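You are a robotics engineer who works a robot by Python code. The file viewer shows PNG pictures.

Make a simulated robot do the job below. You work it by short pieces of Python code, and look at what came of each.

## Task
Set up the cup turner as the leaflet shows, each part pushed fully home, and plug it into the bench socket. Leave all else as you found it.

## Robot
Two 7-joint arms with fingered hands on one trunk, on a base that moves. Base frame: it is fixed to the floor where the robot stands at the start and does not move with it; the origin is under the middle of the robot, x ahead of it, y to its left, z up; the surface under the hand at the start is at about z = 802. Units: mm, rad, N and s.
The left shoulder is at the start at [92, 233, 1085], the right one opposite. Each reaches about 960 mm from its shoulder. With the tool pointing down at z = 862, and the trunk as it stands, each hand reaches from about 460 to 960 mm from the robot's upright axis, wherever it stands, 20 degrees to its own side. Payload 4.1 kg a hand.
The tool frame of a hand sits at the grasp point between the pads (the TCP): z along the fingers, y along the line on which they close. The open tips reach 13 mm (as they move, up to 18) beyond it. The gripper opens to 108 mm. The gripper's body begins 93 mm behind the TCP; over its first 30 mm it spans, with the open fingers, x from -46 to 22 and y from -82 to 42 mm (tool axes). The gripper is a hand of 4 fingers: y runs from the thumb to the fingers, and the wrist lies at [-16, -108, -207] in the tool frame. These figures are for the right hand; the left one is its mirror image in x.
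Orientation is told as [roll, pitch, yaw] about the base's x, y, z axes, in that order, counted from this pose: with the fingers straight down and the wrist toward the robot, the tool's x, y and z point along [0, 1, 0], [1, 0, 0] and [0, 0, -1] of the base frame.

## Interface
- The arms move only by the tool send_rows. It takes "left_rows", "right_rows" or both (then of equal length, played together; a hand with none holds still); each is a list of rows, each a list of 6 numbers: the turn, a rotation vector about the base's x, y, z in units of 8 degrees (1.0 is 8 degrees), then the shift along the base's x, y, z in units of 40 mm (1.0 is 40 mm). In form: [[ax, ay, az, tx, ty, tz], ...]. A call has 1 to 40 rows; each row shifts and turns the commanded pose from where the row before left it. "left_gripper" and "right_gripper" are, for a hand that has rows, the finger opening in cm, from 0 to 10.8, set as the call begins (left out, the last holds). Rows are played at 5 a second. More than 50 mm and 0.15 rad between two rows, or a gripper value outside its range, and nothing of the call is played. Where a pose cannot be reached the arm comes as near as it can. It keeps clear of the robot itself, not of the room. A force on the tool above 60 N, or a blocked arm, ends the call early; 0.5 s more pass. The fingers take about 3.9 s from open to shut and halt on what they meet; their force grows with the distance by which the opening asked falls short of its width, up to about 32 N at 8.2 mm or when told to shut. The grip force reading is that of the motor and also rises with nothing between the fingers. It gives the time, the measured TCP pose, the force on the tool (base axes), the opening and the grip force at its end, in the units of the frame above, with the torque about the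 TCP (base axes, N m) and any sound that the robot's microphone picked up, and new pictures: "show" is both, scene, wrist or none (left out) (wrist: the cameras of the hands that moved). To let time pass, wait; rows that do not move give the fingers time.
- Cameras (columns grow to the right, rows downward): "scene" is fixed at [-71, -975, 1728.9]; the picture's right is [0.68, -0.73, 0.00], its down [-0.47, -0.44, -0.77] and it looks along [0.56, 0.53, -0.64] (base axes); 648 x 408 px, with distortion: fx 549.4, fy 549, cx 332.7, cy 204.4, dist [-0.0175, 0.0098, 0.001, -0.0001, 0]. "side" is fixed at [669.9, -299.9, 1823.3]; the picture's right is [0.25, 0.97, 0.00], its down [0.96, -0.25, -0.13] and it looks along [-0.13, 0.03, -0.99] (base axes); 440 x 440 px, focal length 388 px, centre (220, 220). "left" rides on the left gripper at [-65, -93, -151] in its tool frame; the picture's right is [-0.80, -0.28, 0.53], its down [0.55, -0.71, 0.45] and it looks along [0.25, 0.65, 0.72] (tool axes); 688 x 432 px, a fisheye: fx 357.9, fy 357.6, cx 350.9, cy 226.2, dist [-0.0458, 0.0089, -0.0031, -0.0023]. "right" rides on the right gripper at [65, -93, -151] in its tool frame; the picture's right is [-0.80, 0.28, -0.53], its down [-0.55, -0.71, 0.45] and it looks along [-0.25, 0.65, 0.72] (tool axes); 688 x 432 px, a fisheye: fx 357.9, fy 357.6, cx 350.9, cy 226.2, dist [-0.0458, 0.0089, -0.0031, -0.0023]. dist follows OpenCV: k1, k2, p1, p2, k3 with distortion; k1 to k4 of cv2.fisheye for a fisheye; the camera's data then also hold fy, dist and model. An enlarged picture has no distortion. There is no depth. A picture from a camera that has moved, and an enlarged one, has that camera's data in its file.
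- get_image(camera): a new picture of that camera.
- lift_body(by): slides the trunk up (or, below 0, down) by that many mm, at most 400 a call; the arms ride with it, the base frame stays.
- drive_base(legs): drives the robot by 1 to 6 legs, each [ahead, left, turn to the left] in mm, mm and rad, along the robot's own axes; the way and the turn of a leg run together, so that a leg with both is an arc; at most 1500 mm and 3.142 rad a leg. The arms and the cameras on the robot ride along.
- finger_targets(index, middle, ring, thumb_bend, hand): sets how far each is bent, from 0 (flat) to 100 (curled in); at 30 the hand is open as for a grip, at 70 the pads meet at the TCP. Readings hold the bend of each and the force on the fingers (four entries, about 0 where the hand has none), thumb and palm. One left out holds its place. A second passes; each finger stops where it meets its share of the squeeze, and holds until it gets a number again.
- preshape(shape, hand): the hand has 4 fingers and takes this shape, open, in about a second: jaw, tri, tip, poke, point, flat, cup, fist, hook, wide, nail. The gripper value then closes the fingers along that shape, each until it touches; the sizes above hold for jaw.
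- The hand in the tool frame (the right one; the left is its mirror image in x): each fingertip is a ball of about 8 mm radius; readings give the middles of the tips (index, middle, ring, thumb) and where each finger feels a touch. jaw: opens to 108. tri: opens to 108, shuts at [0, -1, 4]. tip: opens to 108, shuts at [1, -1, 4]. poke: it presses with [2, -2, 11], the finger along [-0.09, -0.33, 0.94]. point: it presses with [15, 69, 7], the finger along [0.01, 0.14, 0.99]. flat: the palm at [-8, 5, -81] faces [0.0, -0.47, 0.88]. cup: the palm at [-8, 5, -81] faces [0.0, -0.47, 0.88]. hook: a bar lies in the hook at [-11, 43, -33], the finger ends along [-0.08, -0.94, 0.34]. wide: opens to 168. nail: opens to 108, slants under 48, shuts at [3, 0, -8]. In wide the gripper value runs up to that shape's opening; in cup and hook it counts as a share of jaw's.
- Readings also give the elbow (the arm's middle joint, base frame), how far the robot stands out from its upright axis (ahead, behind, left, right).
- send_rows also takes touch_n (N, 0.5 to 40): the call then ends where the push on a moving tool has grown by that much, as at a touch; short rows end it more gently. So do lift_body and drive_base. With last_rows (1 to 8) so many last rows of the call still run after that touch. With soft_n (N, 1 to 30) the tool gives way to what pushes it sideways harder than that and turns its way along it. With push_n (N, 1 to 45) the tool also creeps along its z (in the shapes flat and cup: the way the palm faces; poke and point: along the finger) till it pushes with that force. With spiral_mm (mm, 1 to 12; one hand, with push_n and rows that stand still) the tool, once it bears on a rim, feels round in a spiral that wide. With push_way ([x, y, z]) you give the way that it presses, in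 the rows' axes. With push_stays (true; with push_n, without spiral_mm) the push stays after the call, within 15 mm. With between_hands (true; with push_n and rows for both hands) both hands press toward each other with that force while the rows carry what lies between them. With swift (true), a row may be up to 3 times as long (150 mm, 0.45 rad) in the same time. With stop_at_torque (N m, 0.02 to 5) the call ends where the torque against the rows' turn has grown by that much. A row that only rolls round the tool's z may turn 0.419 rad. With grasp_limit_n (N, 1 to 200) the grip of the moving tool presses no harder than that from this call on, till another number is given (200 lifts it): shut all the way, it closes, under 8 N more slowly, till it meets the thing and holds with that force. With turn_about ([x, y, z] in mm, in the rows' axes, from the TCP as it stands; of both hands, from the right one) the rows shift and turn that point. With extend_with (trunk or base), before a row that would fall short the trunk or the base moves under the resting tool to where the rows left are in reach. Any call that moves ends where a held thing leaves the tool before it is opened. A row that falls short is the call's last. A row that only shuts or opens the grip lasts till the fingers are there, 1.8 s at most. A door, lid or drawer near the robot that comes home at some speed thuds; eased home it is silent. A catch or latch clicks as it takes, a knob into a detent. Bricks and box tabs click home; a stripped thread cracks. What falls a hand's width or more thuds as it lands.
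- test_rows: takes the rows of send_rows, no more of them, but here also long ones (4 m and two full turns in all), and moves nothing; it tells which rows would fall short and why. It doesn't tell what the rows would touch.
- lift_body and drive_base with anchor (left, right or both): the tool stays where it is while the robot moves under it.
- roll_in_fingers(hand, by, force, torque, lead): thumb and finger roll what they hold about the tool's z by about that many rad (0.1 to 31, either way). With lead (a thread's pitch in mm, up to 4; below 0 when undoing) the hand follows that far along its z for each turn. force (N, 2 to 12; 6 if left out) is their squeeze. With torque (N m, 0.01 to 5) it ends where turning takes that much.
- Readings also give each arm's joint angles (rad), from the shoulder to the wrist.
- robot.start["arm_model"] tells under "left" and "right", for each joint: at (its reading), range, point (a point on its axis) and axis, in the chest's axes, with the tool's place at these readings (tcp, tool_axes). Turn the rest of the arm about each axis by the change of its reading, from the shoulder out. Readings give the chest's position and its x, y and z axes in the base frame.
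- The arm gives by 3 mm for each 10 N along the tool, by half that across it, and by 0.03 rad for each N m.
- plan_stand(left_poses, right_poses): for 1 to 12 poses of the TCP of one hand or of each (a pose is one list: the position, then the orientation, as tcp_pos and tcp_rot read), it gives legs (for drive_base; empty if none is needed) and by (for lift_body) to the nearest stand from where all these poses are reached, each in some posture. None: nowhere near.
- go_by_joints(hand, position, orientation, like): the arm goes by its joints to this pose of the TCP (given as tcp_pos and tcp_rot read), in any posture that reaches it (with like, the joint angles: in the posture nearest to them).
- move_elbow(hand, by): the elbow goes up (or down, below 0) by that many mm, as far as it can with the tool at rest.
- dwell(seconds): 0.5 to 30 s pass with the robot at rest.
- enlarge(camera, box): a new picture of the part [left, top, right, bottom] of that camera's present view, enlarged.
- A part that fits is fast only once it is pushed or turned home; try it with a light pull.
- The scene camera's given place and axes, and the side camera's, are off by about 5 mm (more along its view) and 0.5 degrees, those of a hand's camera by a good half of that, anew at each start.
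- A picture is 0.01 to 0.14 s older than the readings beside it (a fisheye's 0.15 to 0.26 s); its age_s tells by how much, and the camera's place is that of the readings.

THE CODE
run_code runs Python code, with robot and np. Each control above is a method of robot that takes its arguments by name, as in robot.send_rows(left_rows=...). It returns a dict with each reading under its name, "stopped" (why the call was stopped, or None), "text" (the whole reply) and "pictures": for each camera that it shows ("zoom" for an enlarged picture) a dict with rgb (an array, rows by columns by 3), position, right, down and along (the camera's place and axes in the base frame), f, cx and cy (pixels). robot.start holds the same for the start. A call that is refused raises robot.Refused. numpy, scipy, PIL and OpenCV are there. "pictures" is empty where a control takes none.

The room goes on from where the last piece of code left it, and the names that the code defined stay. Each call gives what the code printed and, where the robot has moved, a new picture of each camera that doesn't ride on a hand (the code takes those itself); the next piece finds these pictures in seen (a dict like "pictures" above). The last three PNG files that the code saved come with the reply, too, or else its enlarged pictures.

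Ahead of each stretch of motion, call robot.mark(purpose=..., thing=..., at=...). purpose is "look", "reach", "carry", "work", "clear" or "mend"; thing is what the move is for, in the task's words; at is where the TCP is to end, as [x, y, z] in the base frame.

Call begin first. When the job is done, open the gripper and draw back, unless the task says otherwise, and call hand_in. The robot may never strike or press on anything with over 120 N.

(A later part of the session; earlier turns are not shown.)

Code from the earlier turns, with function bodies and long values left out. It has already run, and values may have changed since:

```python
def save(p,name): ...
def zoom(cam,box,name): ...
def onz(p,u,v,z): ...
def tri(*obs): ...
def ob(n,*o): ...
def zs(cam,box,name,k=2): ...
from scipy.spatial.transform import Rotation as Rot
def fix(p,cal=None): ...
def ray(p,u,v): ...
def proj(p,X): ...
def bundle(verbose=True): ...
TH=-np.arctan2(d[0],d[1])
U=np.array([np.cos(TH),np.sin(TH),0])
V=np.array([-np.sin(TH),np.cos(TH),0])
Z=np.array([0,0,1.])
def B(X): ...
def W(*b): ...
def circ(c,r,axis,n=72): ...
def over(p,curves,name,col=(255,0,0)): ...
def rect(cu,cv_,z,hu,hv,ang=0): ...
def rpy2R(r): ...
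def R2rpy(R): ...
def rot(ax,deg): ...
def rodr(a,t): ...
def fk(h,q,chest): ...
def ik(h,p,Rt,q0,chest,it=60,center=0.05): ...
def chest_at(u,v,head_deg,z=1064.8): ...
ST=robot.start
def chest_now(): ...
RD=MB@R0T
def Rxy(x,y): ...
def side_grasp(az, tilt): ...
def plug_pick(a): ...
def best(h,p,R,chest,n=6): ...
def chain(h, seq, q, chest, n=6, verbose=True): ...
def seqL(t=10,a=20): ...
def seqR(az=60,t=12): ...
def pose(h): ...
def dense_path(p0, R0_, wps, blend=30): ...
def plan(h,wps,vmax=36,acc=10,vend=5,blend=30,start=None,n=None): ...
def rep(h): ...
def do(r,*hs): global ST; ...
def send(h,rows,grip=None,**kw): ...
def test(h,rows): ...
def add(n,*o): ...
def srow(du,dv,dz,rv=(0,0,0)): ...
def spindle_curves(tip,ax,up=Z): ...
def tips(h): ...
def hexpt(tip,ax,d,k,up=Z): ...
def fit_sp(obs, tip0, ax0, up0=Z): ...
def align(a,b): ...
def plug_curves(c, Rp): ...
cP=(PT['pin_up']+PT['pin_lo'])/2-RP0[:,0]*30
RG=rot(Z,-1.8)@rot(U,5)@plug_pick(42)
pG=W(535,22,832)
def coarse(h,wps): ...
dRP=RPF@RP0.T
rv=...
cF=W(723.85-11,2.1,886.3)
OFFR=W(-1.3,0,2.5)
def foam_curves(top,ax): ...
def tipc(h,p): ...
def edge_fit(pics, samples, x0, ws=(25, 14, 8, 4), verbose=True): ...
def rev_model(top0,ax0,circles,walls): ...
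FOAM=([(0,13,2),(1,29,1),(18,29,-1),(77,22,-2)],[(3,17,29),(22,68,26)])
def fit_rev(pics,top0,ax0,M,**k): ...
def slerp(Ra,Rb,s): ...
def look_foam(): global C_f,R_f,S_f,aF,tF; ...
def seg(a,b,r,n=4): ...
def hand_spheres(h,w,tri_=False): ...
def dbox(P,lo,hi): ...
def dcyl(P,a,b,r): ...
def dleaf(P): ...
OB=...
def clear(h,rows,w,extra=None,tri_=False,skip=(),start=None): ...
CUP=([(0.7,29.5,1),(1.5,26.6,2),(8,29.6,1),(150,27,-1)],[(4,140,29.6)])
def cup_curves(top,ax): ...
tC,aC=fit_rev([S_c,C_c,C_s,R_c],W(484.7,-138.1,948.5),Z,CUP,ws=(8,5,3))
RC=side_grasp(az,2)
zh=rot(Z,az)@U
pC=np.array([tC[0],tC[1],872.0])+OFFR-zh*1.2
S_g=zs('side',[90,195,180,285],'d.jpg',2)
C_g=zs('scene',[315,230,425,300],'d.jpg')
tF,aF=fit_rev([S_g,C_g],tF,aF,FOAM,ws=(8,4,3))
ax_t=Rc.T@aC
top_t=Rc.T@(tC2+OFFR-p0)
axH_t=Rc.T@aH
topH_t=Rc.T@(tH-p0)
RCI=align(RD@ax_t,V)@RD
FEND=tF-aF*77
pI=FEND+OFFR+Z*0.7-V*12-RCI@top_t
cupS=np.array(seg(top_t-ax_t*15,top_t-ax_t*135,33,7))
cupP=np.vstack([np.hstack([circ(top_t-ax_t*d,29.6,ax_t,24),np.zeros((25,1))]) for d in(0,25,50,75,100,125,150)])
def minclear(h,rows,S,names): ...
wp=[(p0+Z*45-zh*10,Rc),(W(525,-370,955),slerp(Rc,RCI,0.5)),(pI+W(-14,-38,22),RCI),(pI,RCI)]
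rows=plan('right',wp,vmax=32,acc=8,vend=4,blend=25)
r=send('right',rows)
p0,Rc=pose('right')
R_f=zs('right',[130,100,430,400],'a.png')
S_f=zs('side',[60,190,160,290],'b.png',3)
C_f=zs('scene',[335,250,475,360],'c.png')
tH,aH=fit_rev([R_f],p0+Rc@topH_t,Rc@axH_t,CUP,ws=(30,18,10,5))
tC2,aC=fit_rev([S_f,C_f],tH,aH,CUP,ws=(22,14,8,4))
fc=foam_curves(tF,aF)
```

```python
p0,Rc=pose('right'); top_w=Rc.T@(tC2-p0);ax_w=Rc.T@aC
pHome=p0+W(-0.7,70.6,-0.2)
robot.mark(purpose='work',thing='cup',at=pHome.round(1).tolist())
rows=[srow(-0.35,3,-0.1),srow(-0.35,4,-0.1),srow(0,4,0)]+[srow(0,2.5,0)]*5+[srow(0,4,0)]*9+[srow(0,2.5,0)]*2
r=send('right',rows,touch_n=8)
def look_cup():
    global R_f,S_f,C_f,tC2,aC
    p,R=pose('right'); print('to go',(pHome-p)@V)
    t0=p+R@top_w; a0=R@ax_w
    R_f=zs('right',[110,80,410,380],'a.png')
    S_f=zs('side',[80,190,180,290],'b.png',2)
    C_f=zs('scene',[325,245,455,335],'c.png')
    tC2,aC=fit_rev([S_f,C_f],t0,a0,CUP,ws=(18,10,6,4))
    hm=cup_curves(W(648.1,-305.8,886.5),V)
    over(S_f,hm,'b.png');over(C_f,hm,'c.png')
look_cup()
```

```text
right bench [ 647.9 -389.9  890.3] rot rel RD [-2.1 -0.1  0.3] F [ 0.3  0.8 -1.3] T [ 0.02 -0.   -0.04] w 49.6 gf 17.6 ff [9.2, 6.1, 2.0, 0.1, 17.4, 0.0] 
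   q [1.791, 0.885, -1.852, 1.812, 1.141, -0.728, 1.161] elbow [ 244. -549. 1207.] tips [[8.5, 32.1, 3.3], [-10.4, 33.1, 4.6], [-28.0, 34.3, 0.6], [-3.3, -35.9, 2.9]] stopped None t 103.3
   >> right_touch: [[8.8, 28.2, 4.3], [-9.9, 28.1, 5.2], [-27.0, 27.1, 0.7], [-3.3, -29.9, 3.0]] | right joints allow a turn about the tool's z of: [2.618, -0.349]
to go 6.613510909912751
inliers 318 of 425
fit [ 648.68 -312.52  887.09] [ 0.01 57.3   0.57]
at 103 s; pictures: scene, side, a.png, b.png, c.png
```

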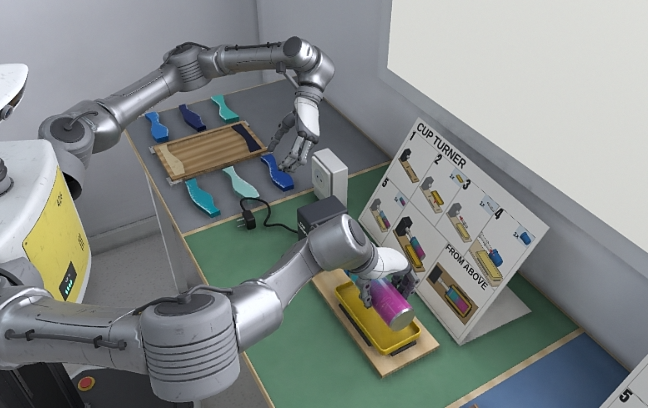

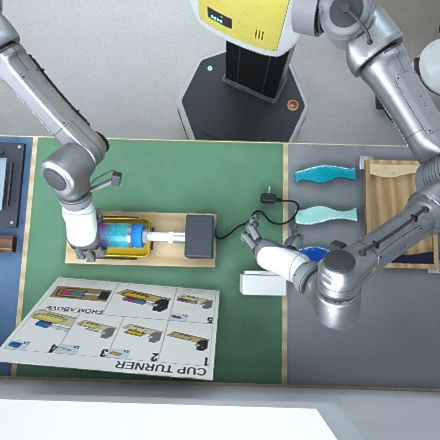

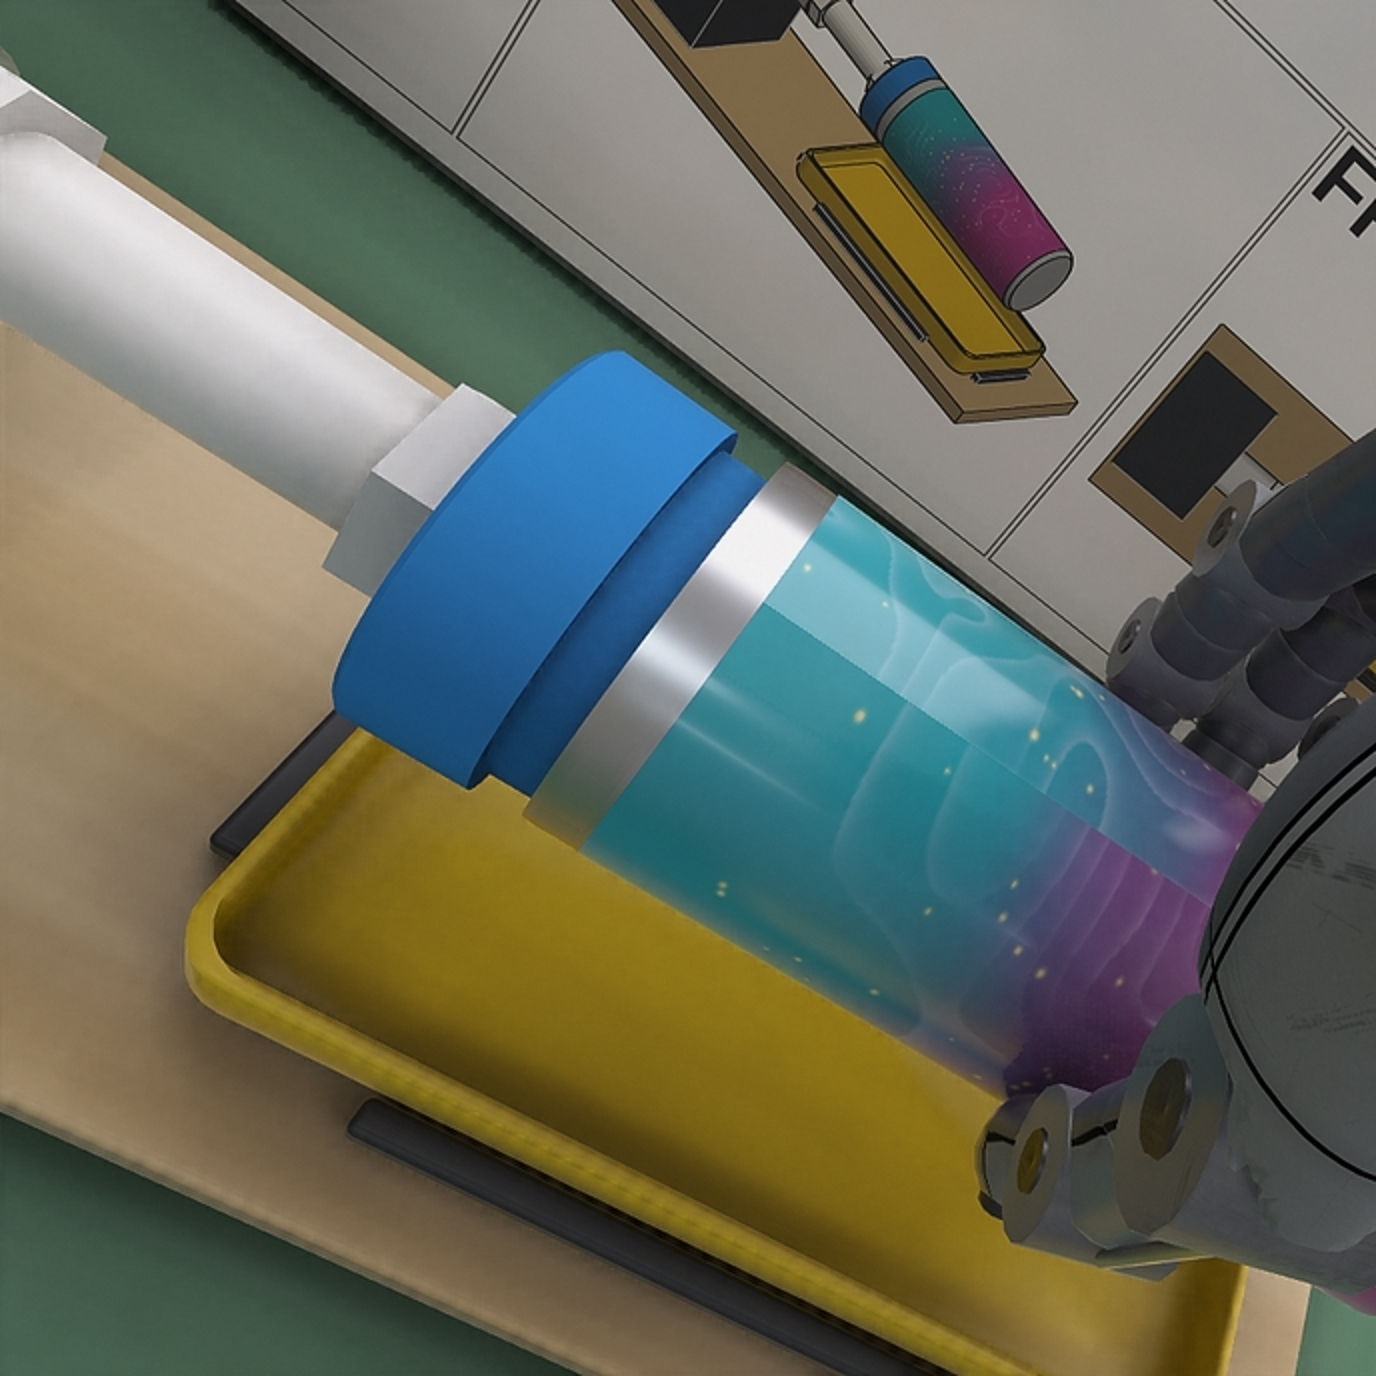

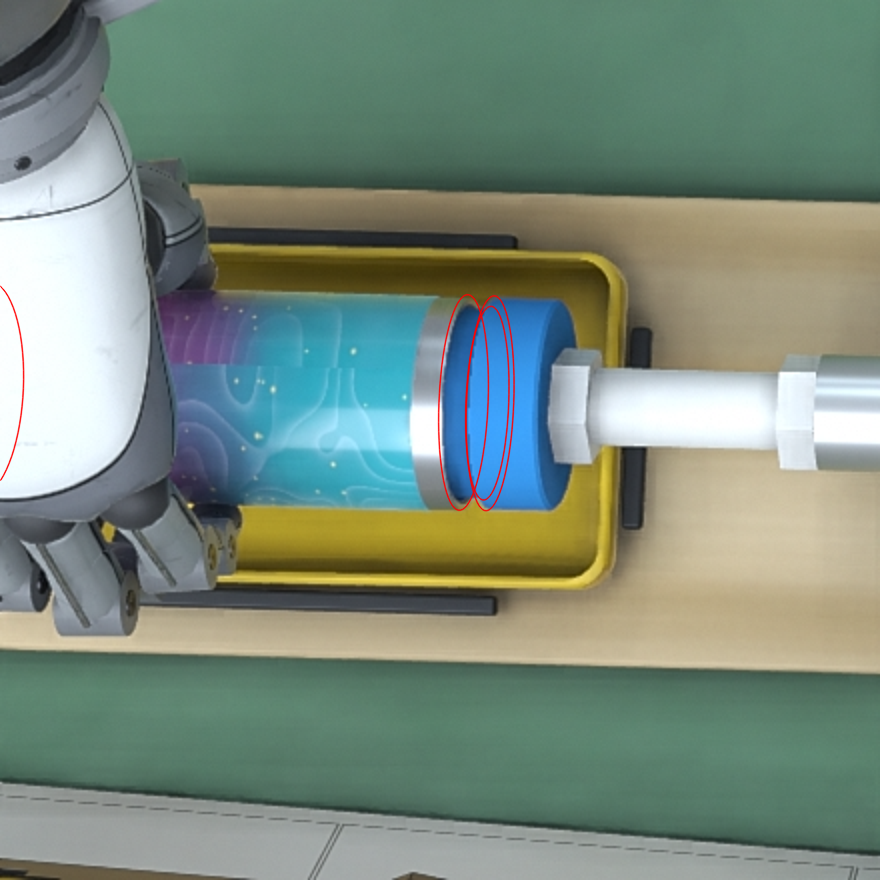

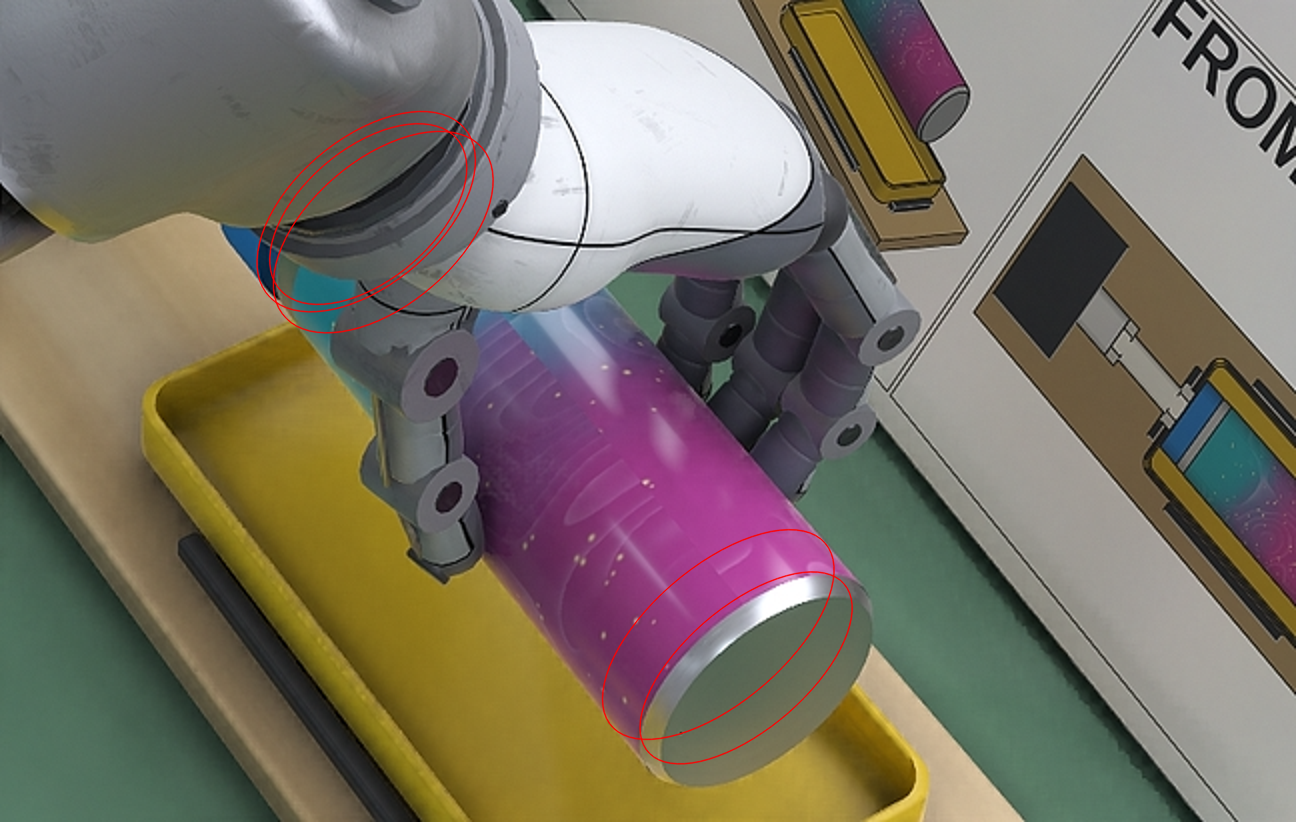

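```python
r=send('right',[srow(-0.15,1.5,0)]*2+[srow(0,1.3,0)]*10,grip=3.5,grasp_limit_n=26,touch_n=20)
look_cup()
```

```text
right bench [ 648.1 -382.5  890.9] rot rel RD [-2.3 -0.1  0.1] F [  0.9 -16.4  -0.8] T [-0.04  0.01  0.06] w 46.5 gf 26.2 ff [12.9, 8.1, 3.1, 0.1, 24.1, 0.0] 
   q [1.801, 0.869, -1.861, 1.822, 1.126, -0.738, 1.197] elbow [ 249. -546. 1211.] tips [[8.5, 33.3, 4.5], [-10.4, 33.1, 4.6], [-28.0, 34.3, 0.6], [-3.2, -34.1, 2.4]] stopped None t 106.2
   >> right_touch: [[8.2, 28.2, 5.5], [-10.5, 28.3, 3.6], [-28.6, 28.2, 0.2], [-2.9, -30.1, 3.4]] | right joints allow a turn about the tool's z of: [2.618, -0.349] | heard: snap
to go -0.722214534579925
inliers 317 of 406
fit [ 648.07 -305.6   886.35] [-0.05 57.3   0.45]
at 106 s; pictures: scene, side, a.png, b.png, c.png
```

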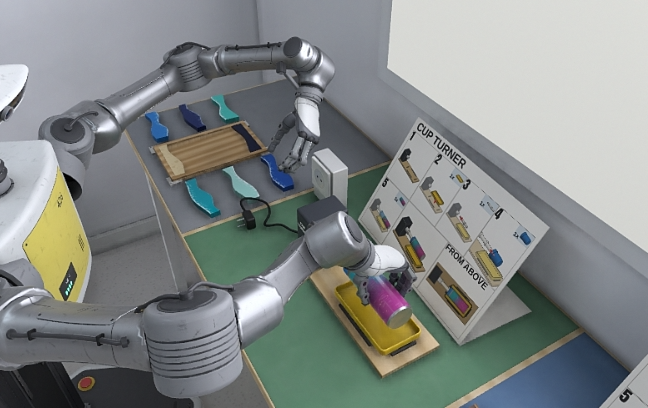

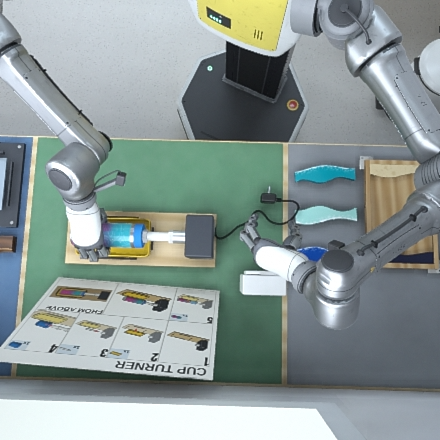

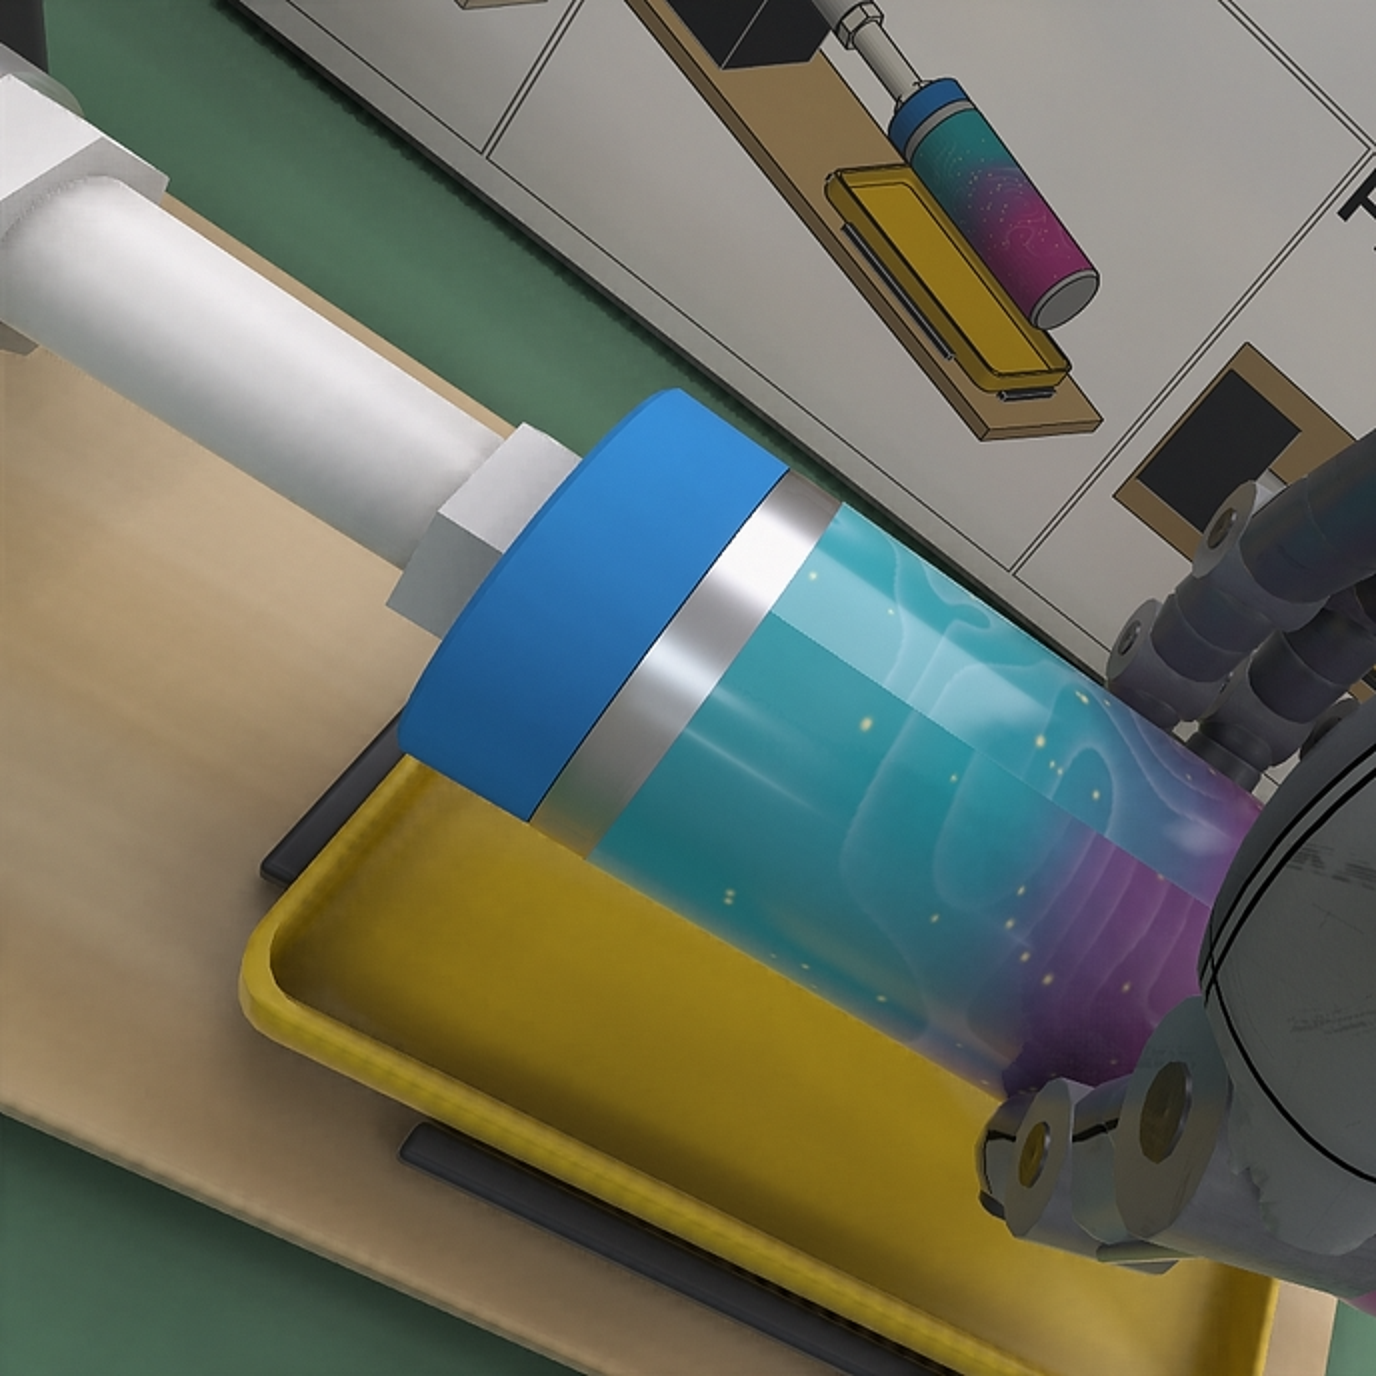

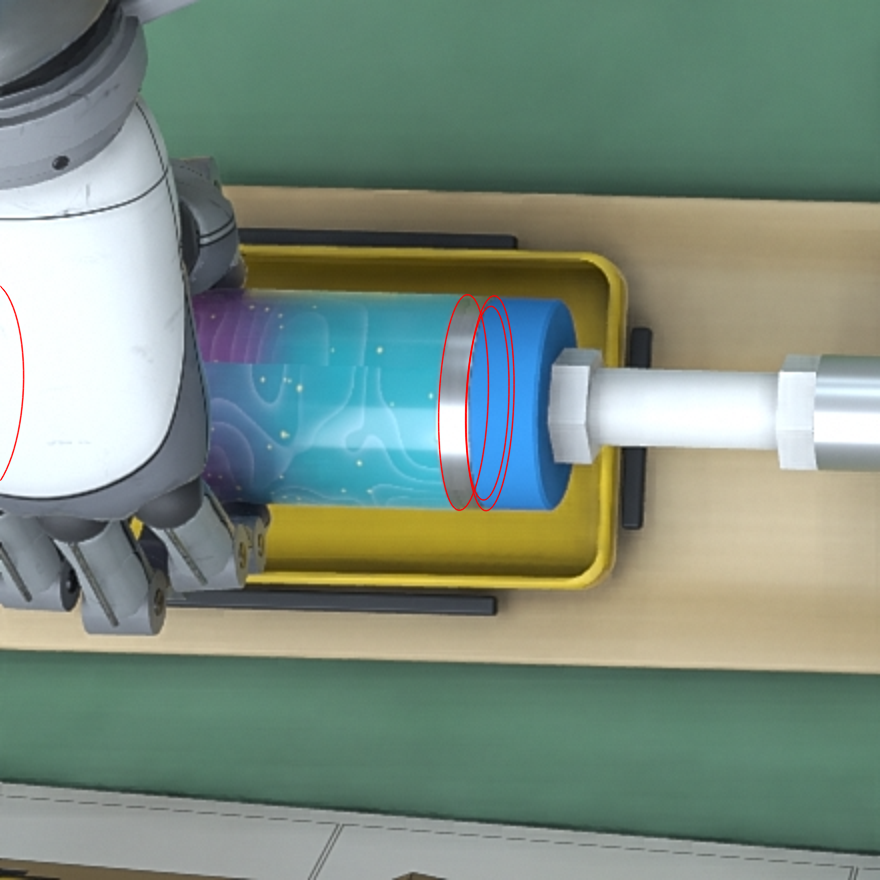

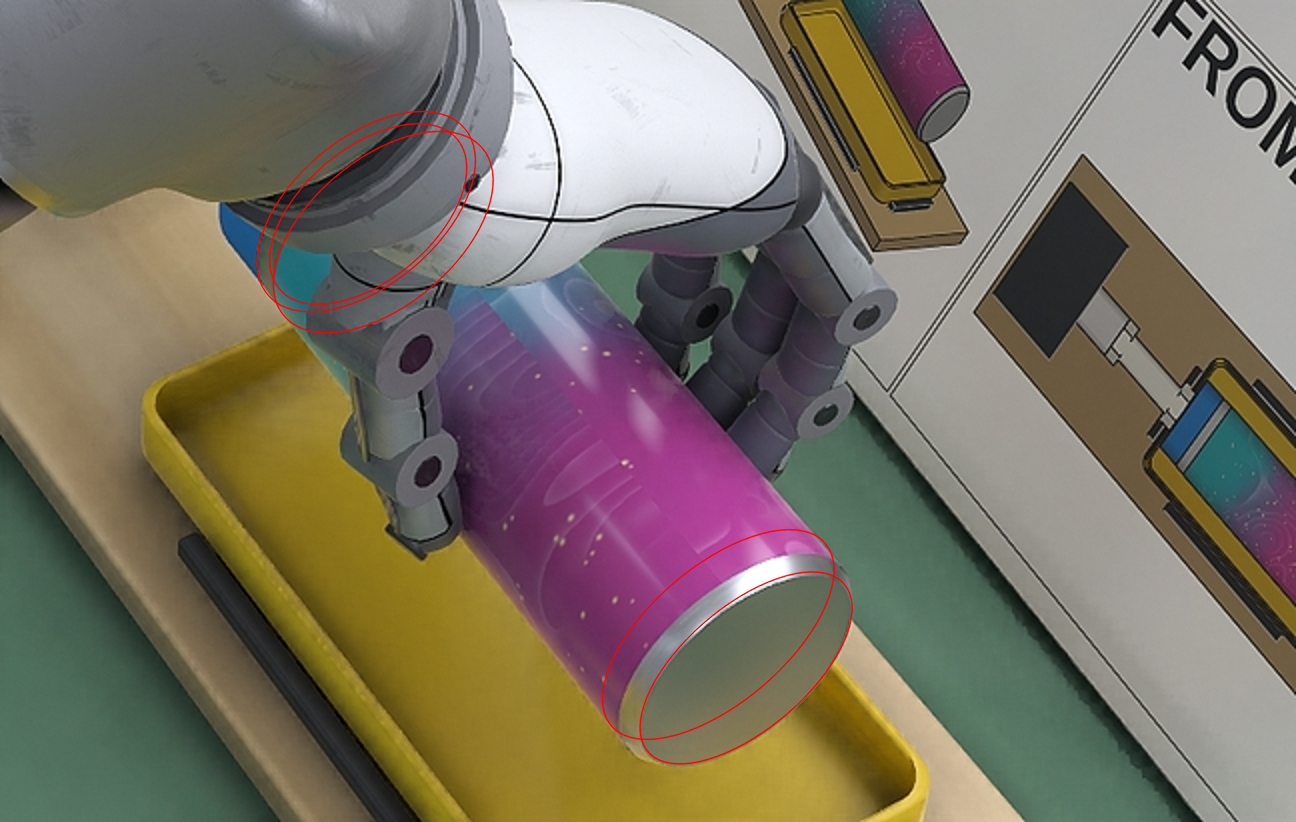

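```python
r=send('right',[srow(0,-2,-0.1)]*4+[srow(0,-1.4,-0.1)]*3,touch_n=23)
look_cup()
```

```text
right bench [ 645.9 -384.6  890.8] rot rel RD [-1.9 -0.2  0.2] F [ 0.1  4.5 -1.6] T [ 0.02 -0.   -0.08] w 46.4 gf 25.5 ff [13.2, 8.7, 3.3, 0.0, 25.0, 0.1] 
   q [1.794, 0.88, -1.859, 1.817, 1.133, -0.726, 1.18] elbow [ 246. -550. 1208.] tips [[9.2, 32.3, 4.7], [-8.7, 33.0, 4.3], [-27.0, 33.8, 0.4], [-3.2, -34.1, 2.4]] stopped None t 108.1
   >> right_touch: [[8.9, 27.7, 4.9], [-8.7, 28.2, 4.7], [-27.3, 27.5, -0.3], [-3.2, -30.4, 2.5]] | right joints allow a turn about the tool's z of: [2.618, -0.349]
to go 1.3739680605992657
inliers 300 of 402
fit [ 648.21 -305.62  886.25] [-0.25 57.3   0.35]
at 108 s; pictures: scene, side, a.png, b.png, c.png
```

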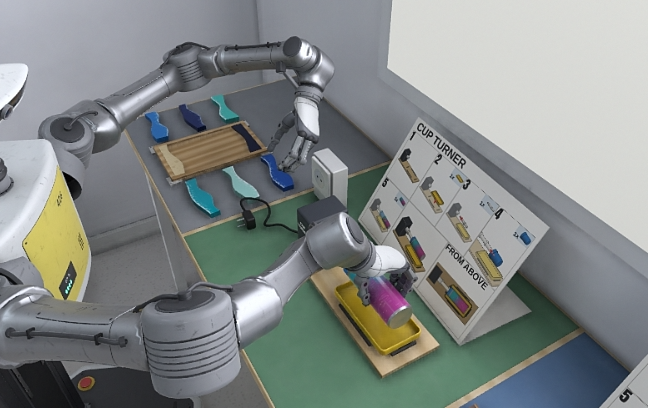

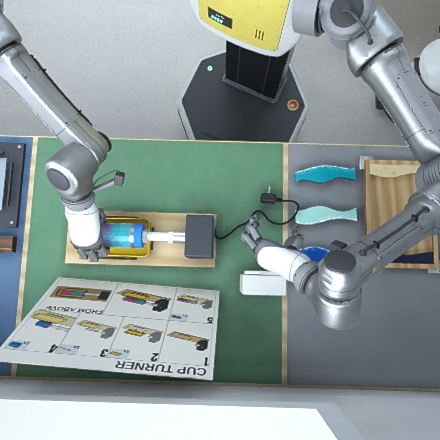

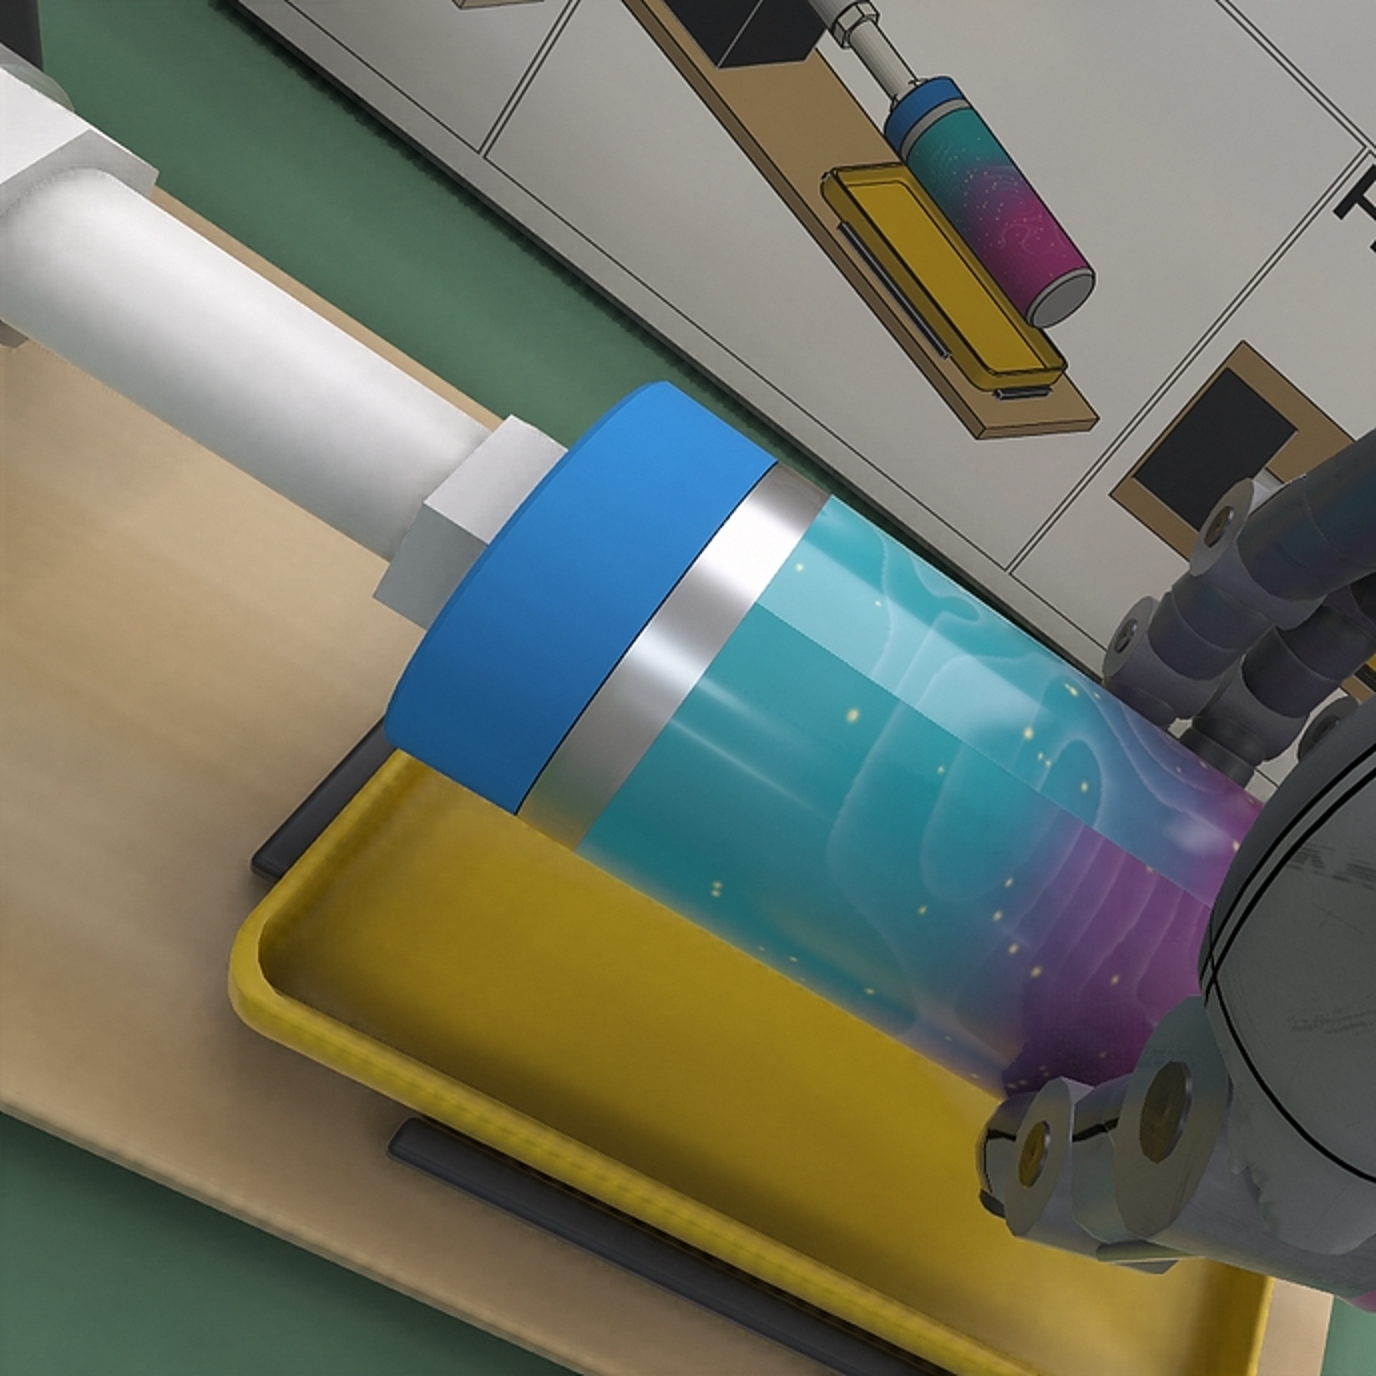

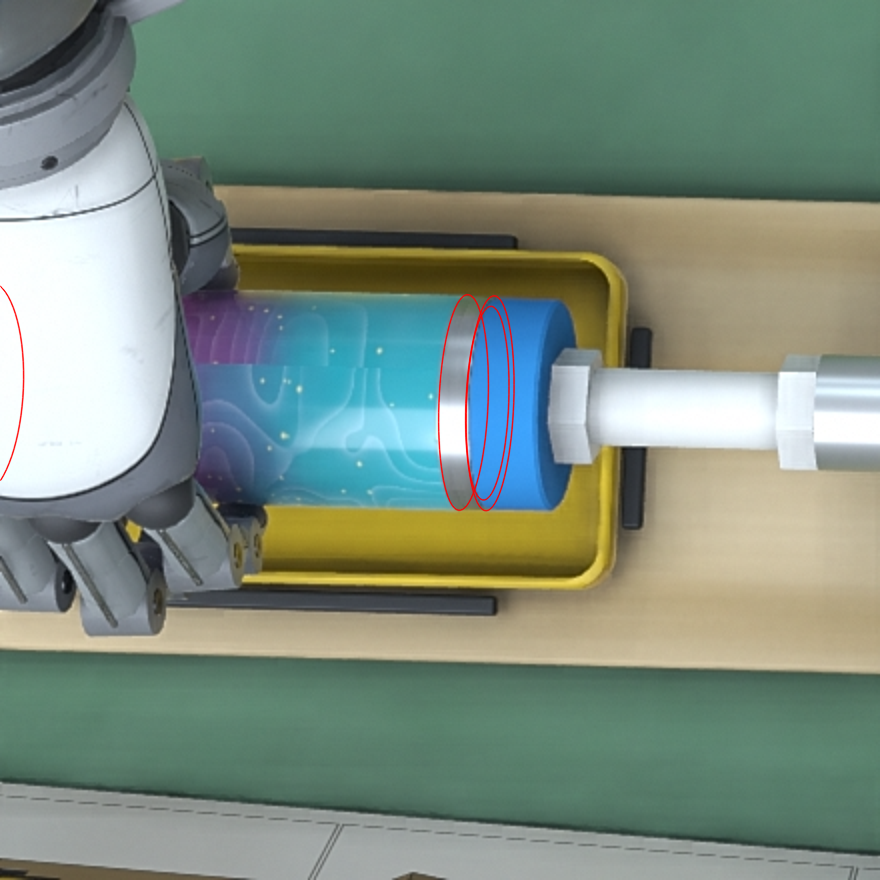

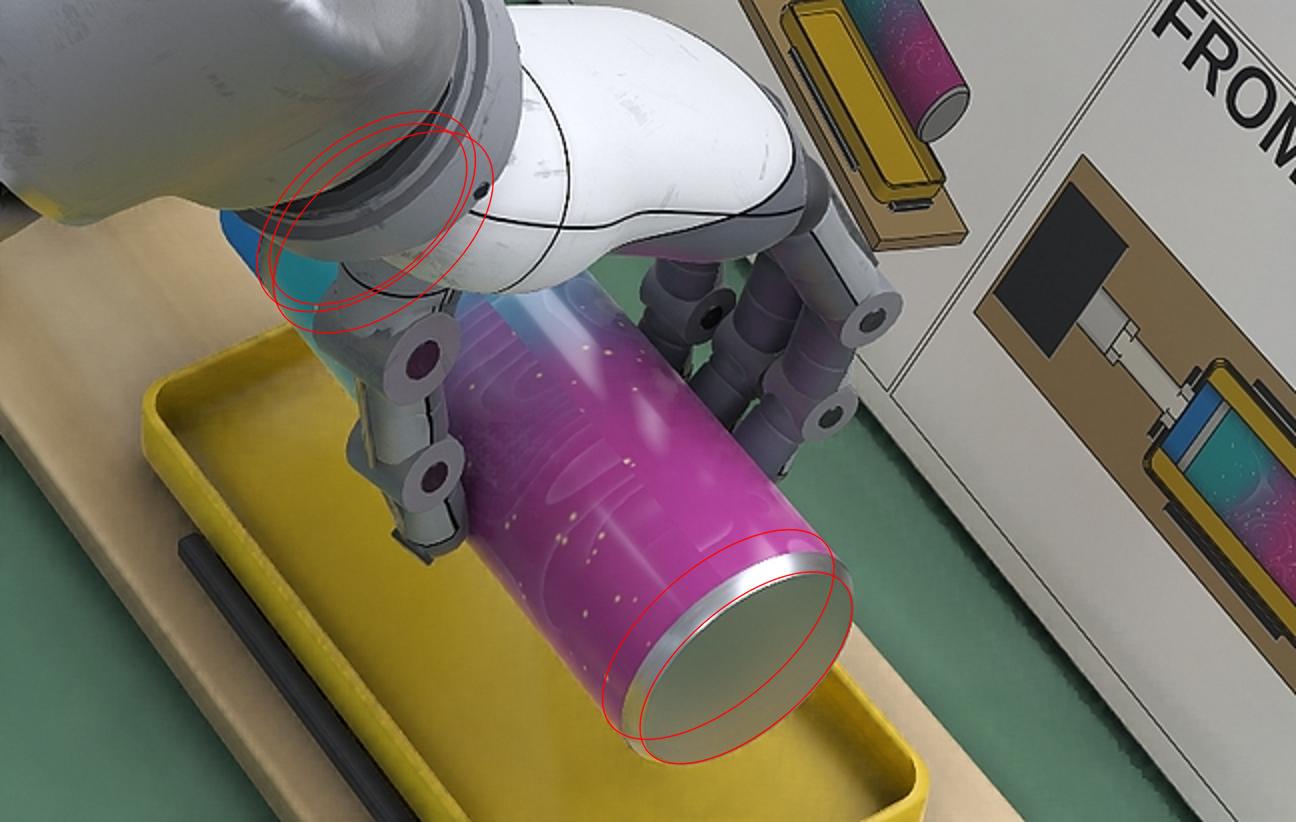

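```python
bx,by,bh=ST['robot x, y, heading']; print(B([bx,by,0]),np.degrees(bh-TH))
def emu(st,wps):
    b2=W(st[0],st[1],0); h2=np.radians(st[2])+TH; Rr=rot(Z,np.degrees(bh-h2))
    return [(np.array([bx,by,0])+Rr@(p-b2),Rr@R) for p,R in wps]
def plug_path(RG,pG,mode):
    pEnd=cF+dRP@(pG-cP); RE=dRP@RG
    if mode=='geo-': mids=[Rot.from_rotvec(rv*s).as_matrix()@RG for s in(.25,.5,.75)]
    elif mode=='geo+':
        r2=rv-rv/np.linalg.norm(rv)*2*np.pi; mids=[Rot.from_rotvec(r2*s).as_matrix()@RG for s in(.25,.5,.75)]
    pts=[W(570,10,920),W(620,0,935),W(655,5,915)]
    return [(pG-RG[:,2]*70,RG),(pG,RG),(pG+Z*55,RG)]+list(zip(pts,mids))+[(pEnd-U*40,RE),(pEnd,RE)]
for st in [(13,-27,-23.3),(-60,-20,-23.3),(-120,0,-23.3),(-30,-27,-5),(-70,-27,-5),(0,-27,10),(-50,-27,10),(-50,-100,0)]:
    for mode in('geo-','geo+'):
        r=robot.test_rows(left_rows=coarse('left',emu(st,plug_path(RG,pG,mode))))
        print(st,mode,r['text'].split('\n')[0][:170])
```

```text
[ 13.22 -26.57   0.  ] -23.25862816869515
(13, -27, -23.3) geo- every row is in reach
(13, -27, -23.3) geo+ every row is in reach
(-60, -20, -23.3) geo- every row is in reach
(-60, -20, -23.3) geo+ every row is in reach
(-120, 0, -23.3) geo- every row is in reach
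(-120, 0, -23.3) geo+ every row is in reach
(-30, -27, -5) geo- every row is in reach
(-30, -27, -5) geo+ every row is in reach
(-70, -27, -5) geo- every row is in reach
(-70, -27, -5) geo+ every row is in reach
(0, -27, 10) geo- left hand would fall short: row 4, 5, 6, 7, 8 (row 4: the arm would meet the other arm; short by 13.0 mm and 0.209 rad; another posture of the arm reaches the last pose; 
(0, -27, 10) geo+ every row is in reach
(-50, -27, 10) geo- left hand would fall short: row 1, 2, 4, 5, 6, 7, 8 (row 1: joint 6 at its end (1 is at the shoulder); short by 23.0 mm and 0.035 rad; another posture of the arm reaches 
(-50, -27, 10) geo+ left hand would fall short: row 1, 2 (row 1: joint 6 at its end (1 is at the shoulder); short by 23.0 mm and 0.035 rad; another posture of the arm reaches the last pose; 
(-50, -100, 0) geo- every row is in reach
(-50, -100, 0) geo+ every row is in reach
at 108 s; pictures: scene, side
```

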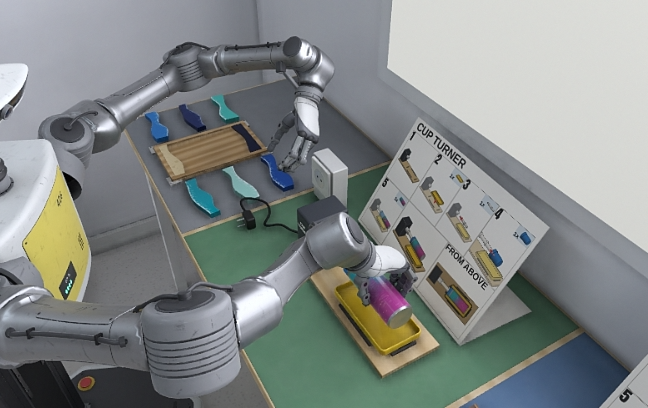

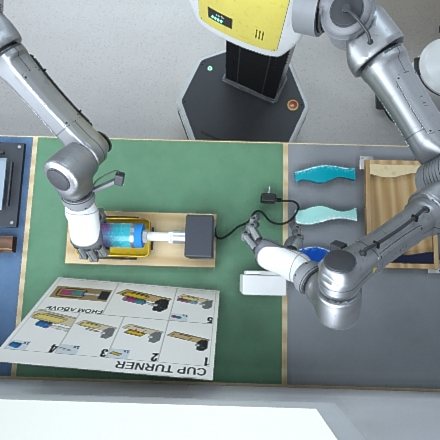

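```python
p0,Rc=pose('right')
rest=W(545,-535,985)
robot.mark(purpose='clear',thing='cup',at=rest.round(1).tolist())
rows=[srow(0,0.7,0)]*3+plan('right',[(p0+W(0,0,62),Rc),(rest,rot(Z,-20)@RD)],acc=8)
clear('right',rows,80,skip=('cup',))
r=send('right',rows,grip=10.8)
OB['cup']=lambda P:dcyl(P,(647,-305,889),(647,-456,889),29.6)
S_f=zs('side',[80,190,180,290],'b.png',2)
C_f=zs('scene',[315,230,455,335],'c.png')
tC2,aC=fit_rev([S_f,C_f],tC2,aC,CUP,ws=(10,6,4))
L_8=zs('left',[250,130,520,400],'a.png')
rows=plan('left',plug_path(RG,pG,'geo-'),blend=25); r=test('left',rows); clear('left',rows,40,tri_=True)
```

```text
15 {'foam': (10, 2, [9, 48, 4])}
right bench [ 545.8 -535.9  983.6] rot rel RD [ -0.4  -0.2 -19.8] F [ 0.5 -0.1  0.3] T [ 0.01 -0.02 -0.01] w 105.2 gf 0.1 ff [0.0, 0.0, 0.0, 0.1, 0.0, 0.0] 
   q [1.925, 1.274, -1.874, 1.988, 1.281, -0.897, 1.192] elbow [ 109. -605. 1252.] tips [[9.0, 60.9, 4.2], [-10.3, 62.1, 4.1], [-28.3, 61.5, 0.9], [-7.4, -60.8, 1.6]] stopped None t 114.3
   >> right joints allow a turn about the tool's z of: [2.793, -2.443]
inliers 314 of 369
fit [ 648.12 -305.51  885.85] [-0.12 57.3   0.27]
36 every row is in reach
left fingertips at the last pose, as now bent (base frame): [[695.0, -186.0, 849.0], [679.0, -194.0, 849.0], [636.0, -141.0, 893.0], [685.0, -185.0, 929.0]]
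36 {'table': (21, 5, [10, 28, 4]), 'socket': (-8, 35, [-9, 28, 4])}
at 114 s; pictures: scene, side, b.png, c.png, a.png
```

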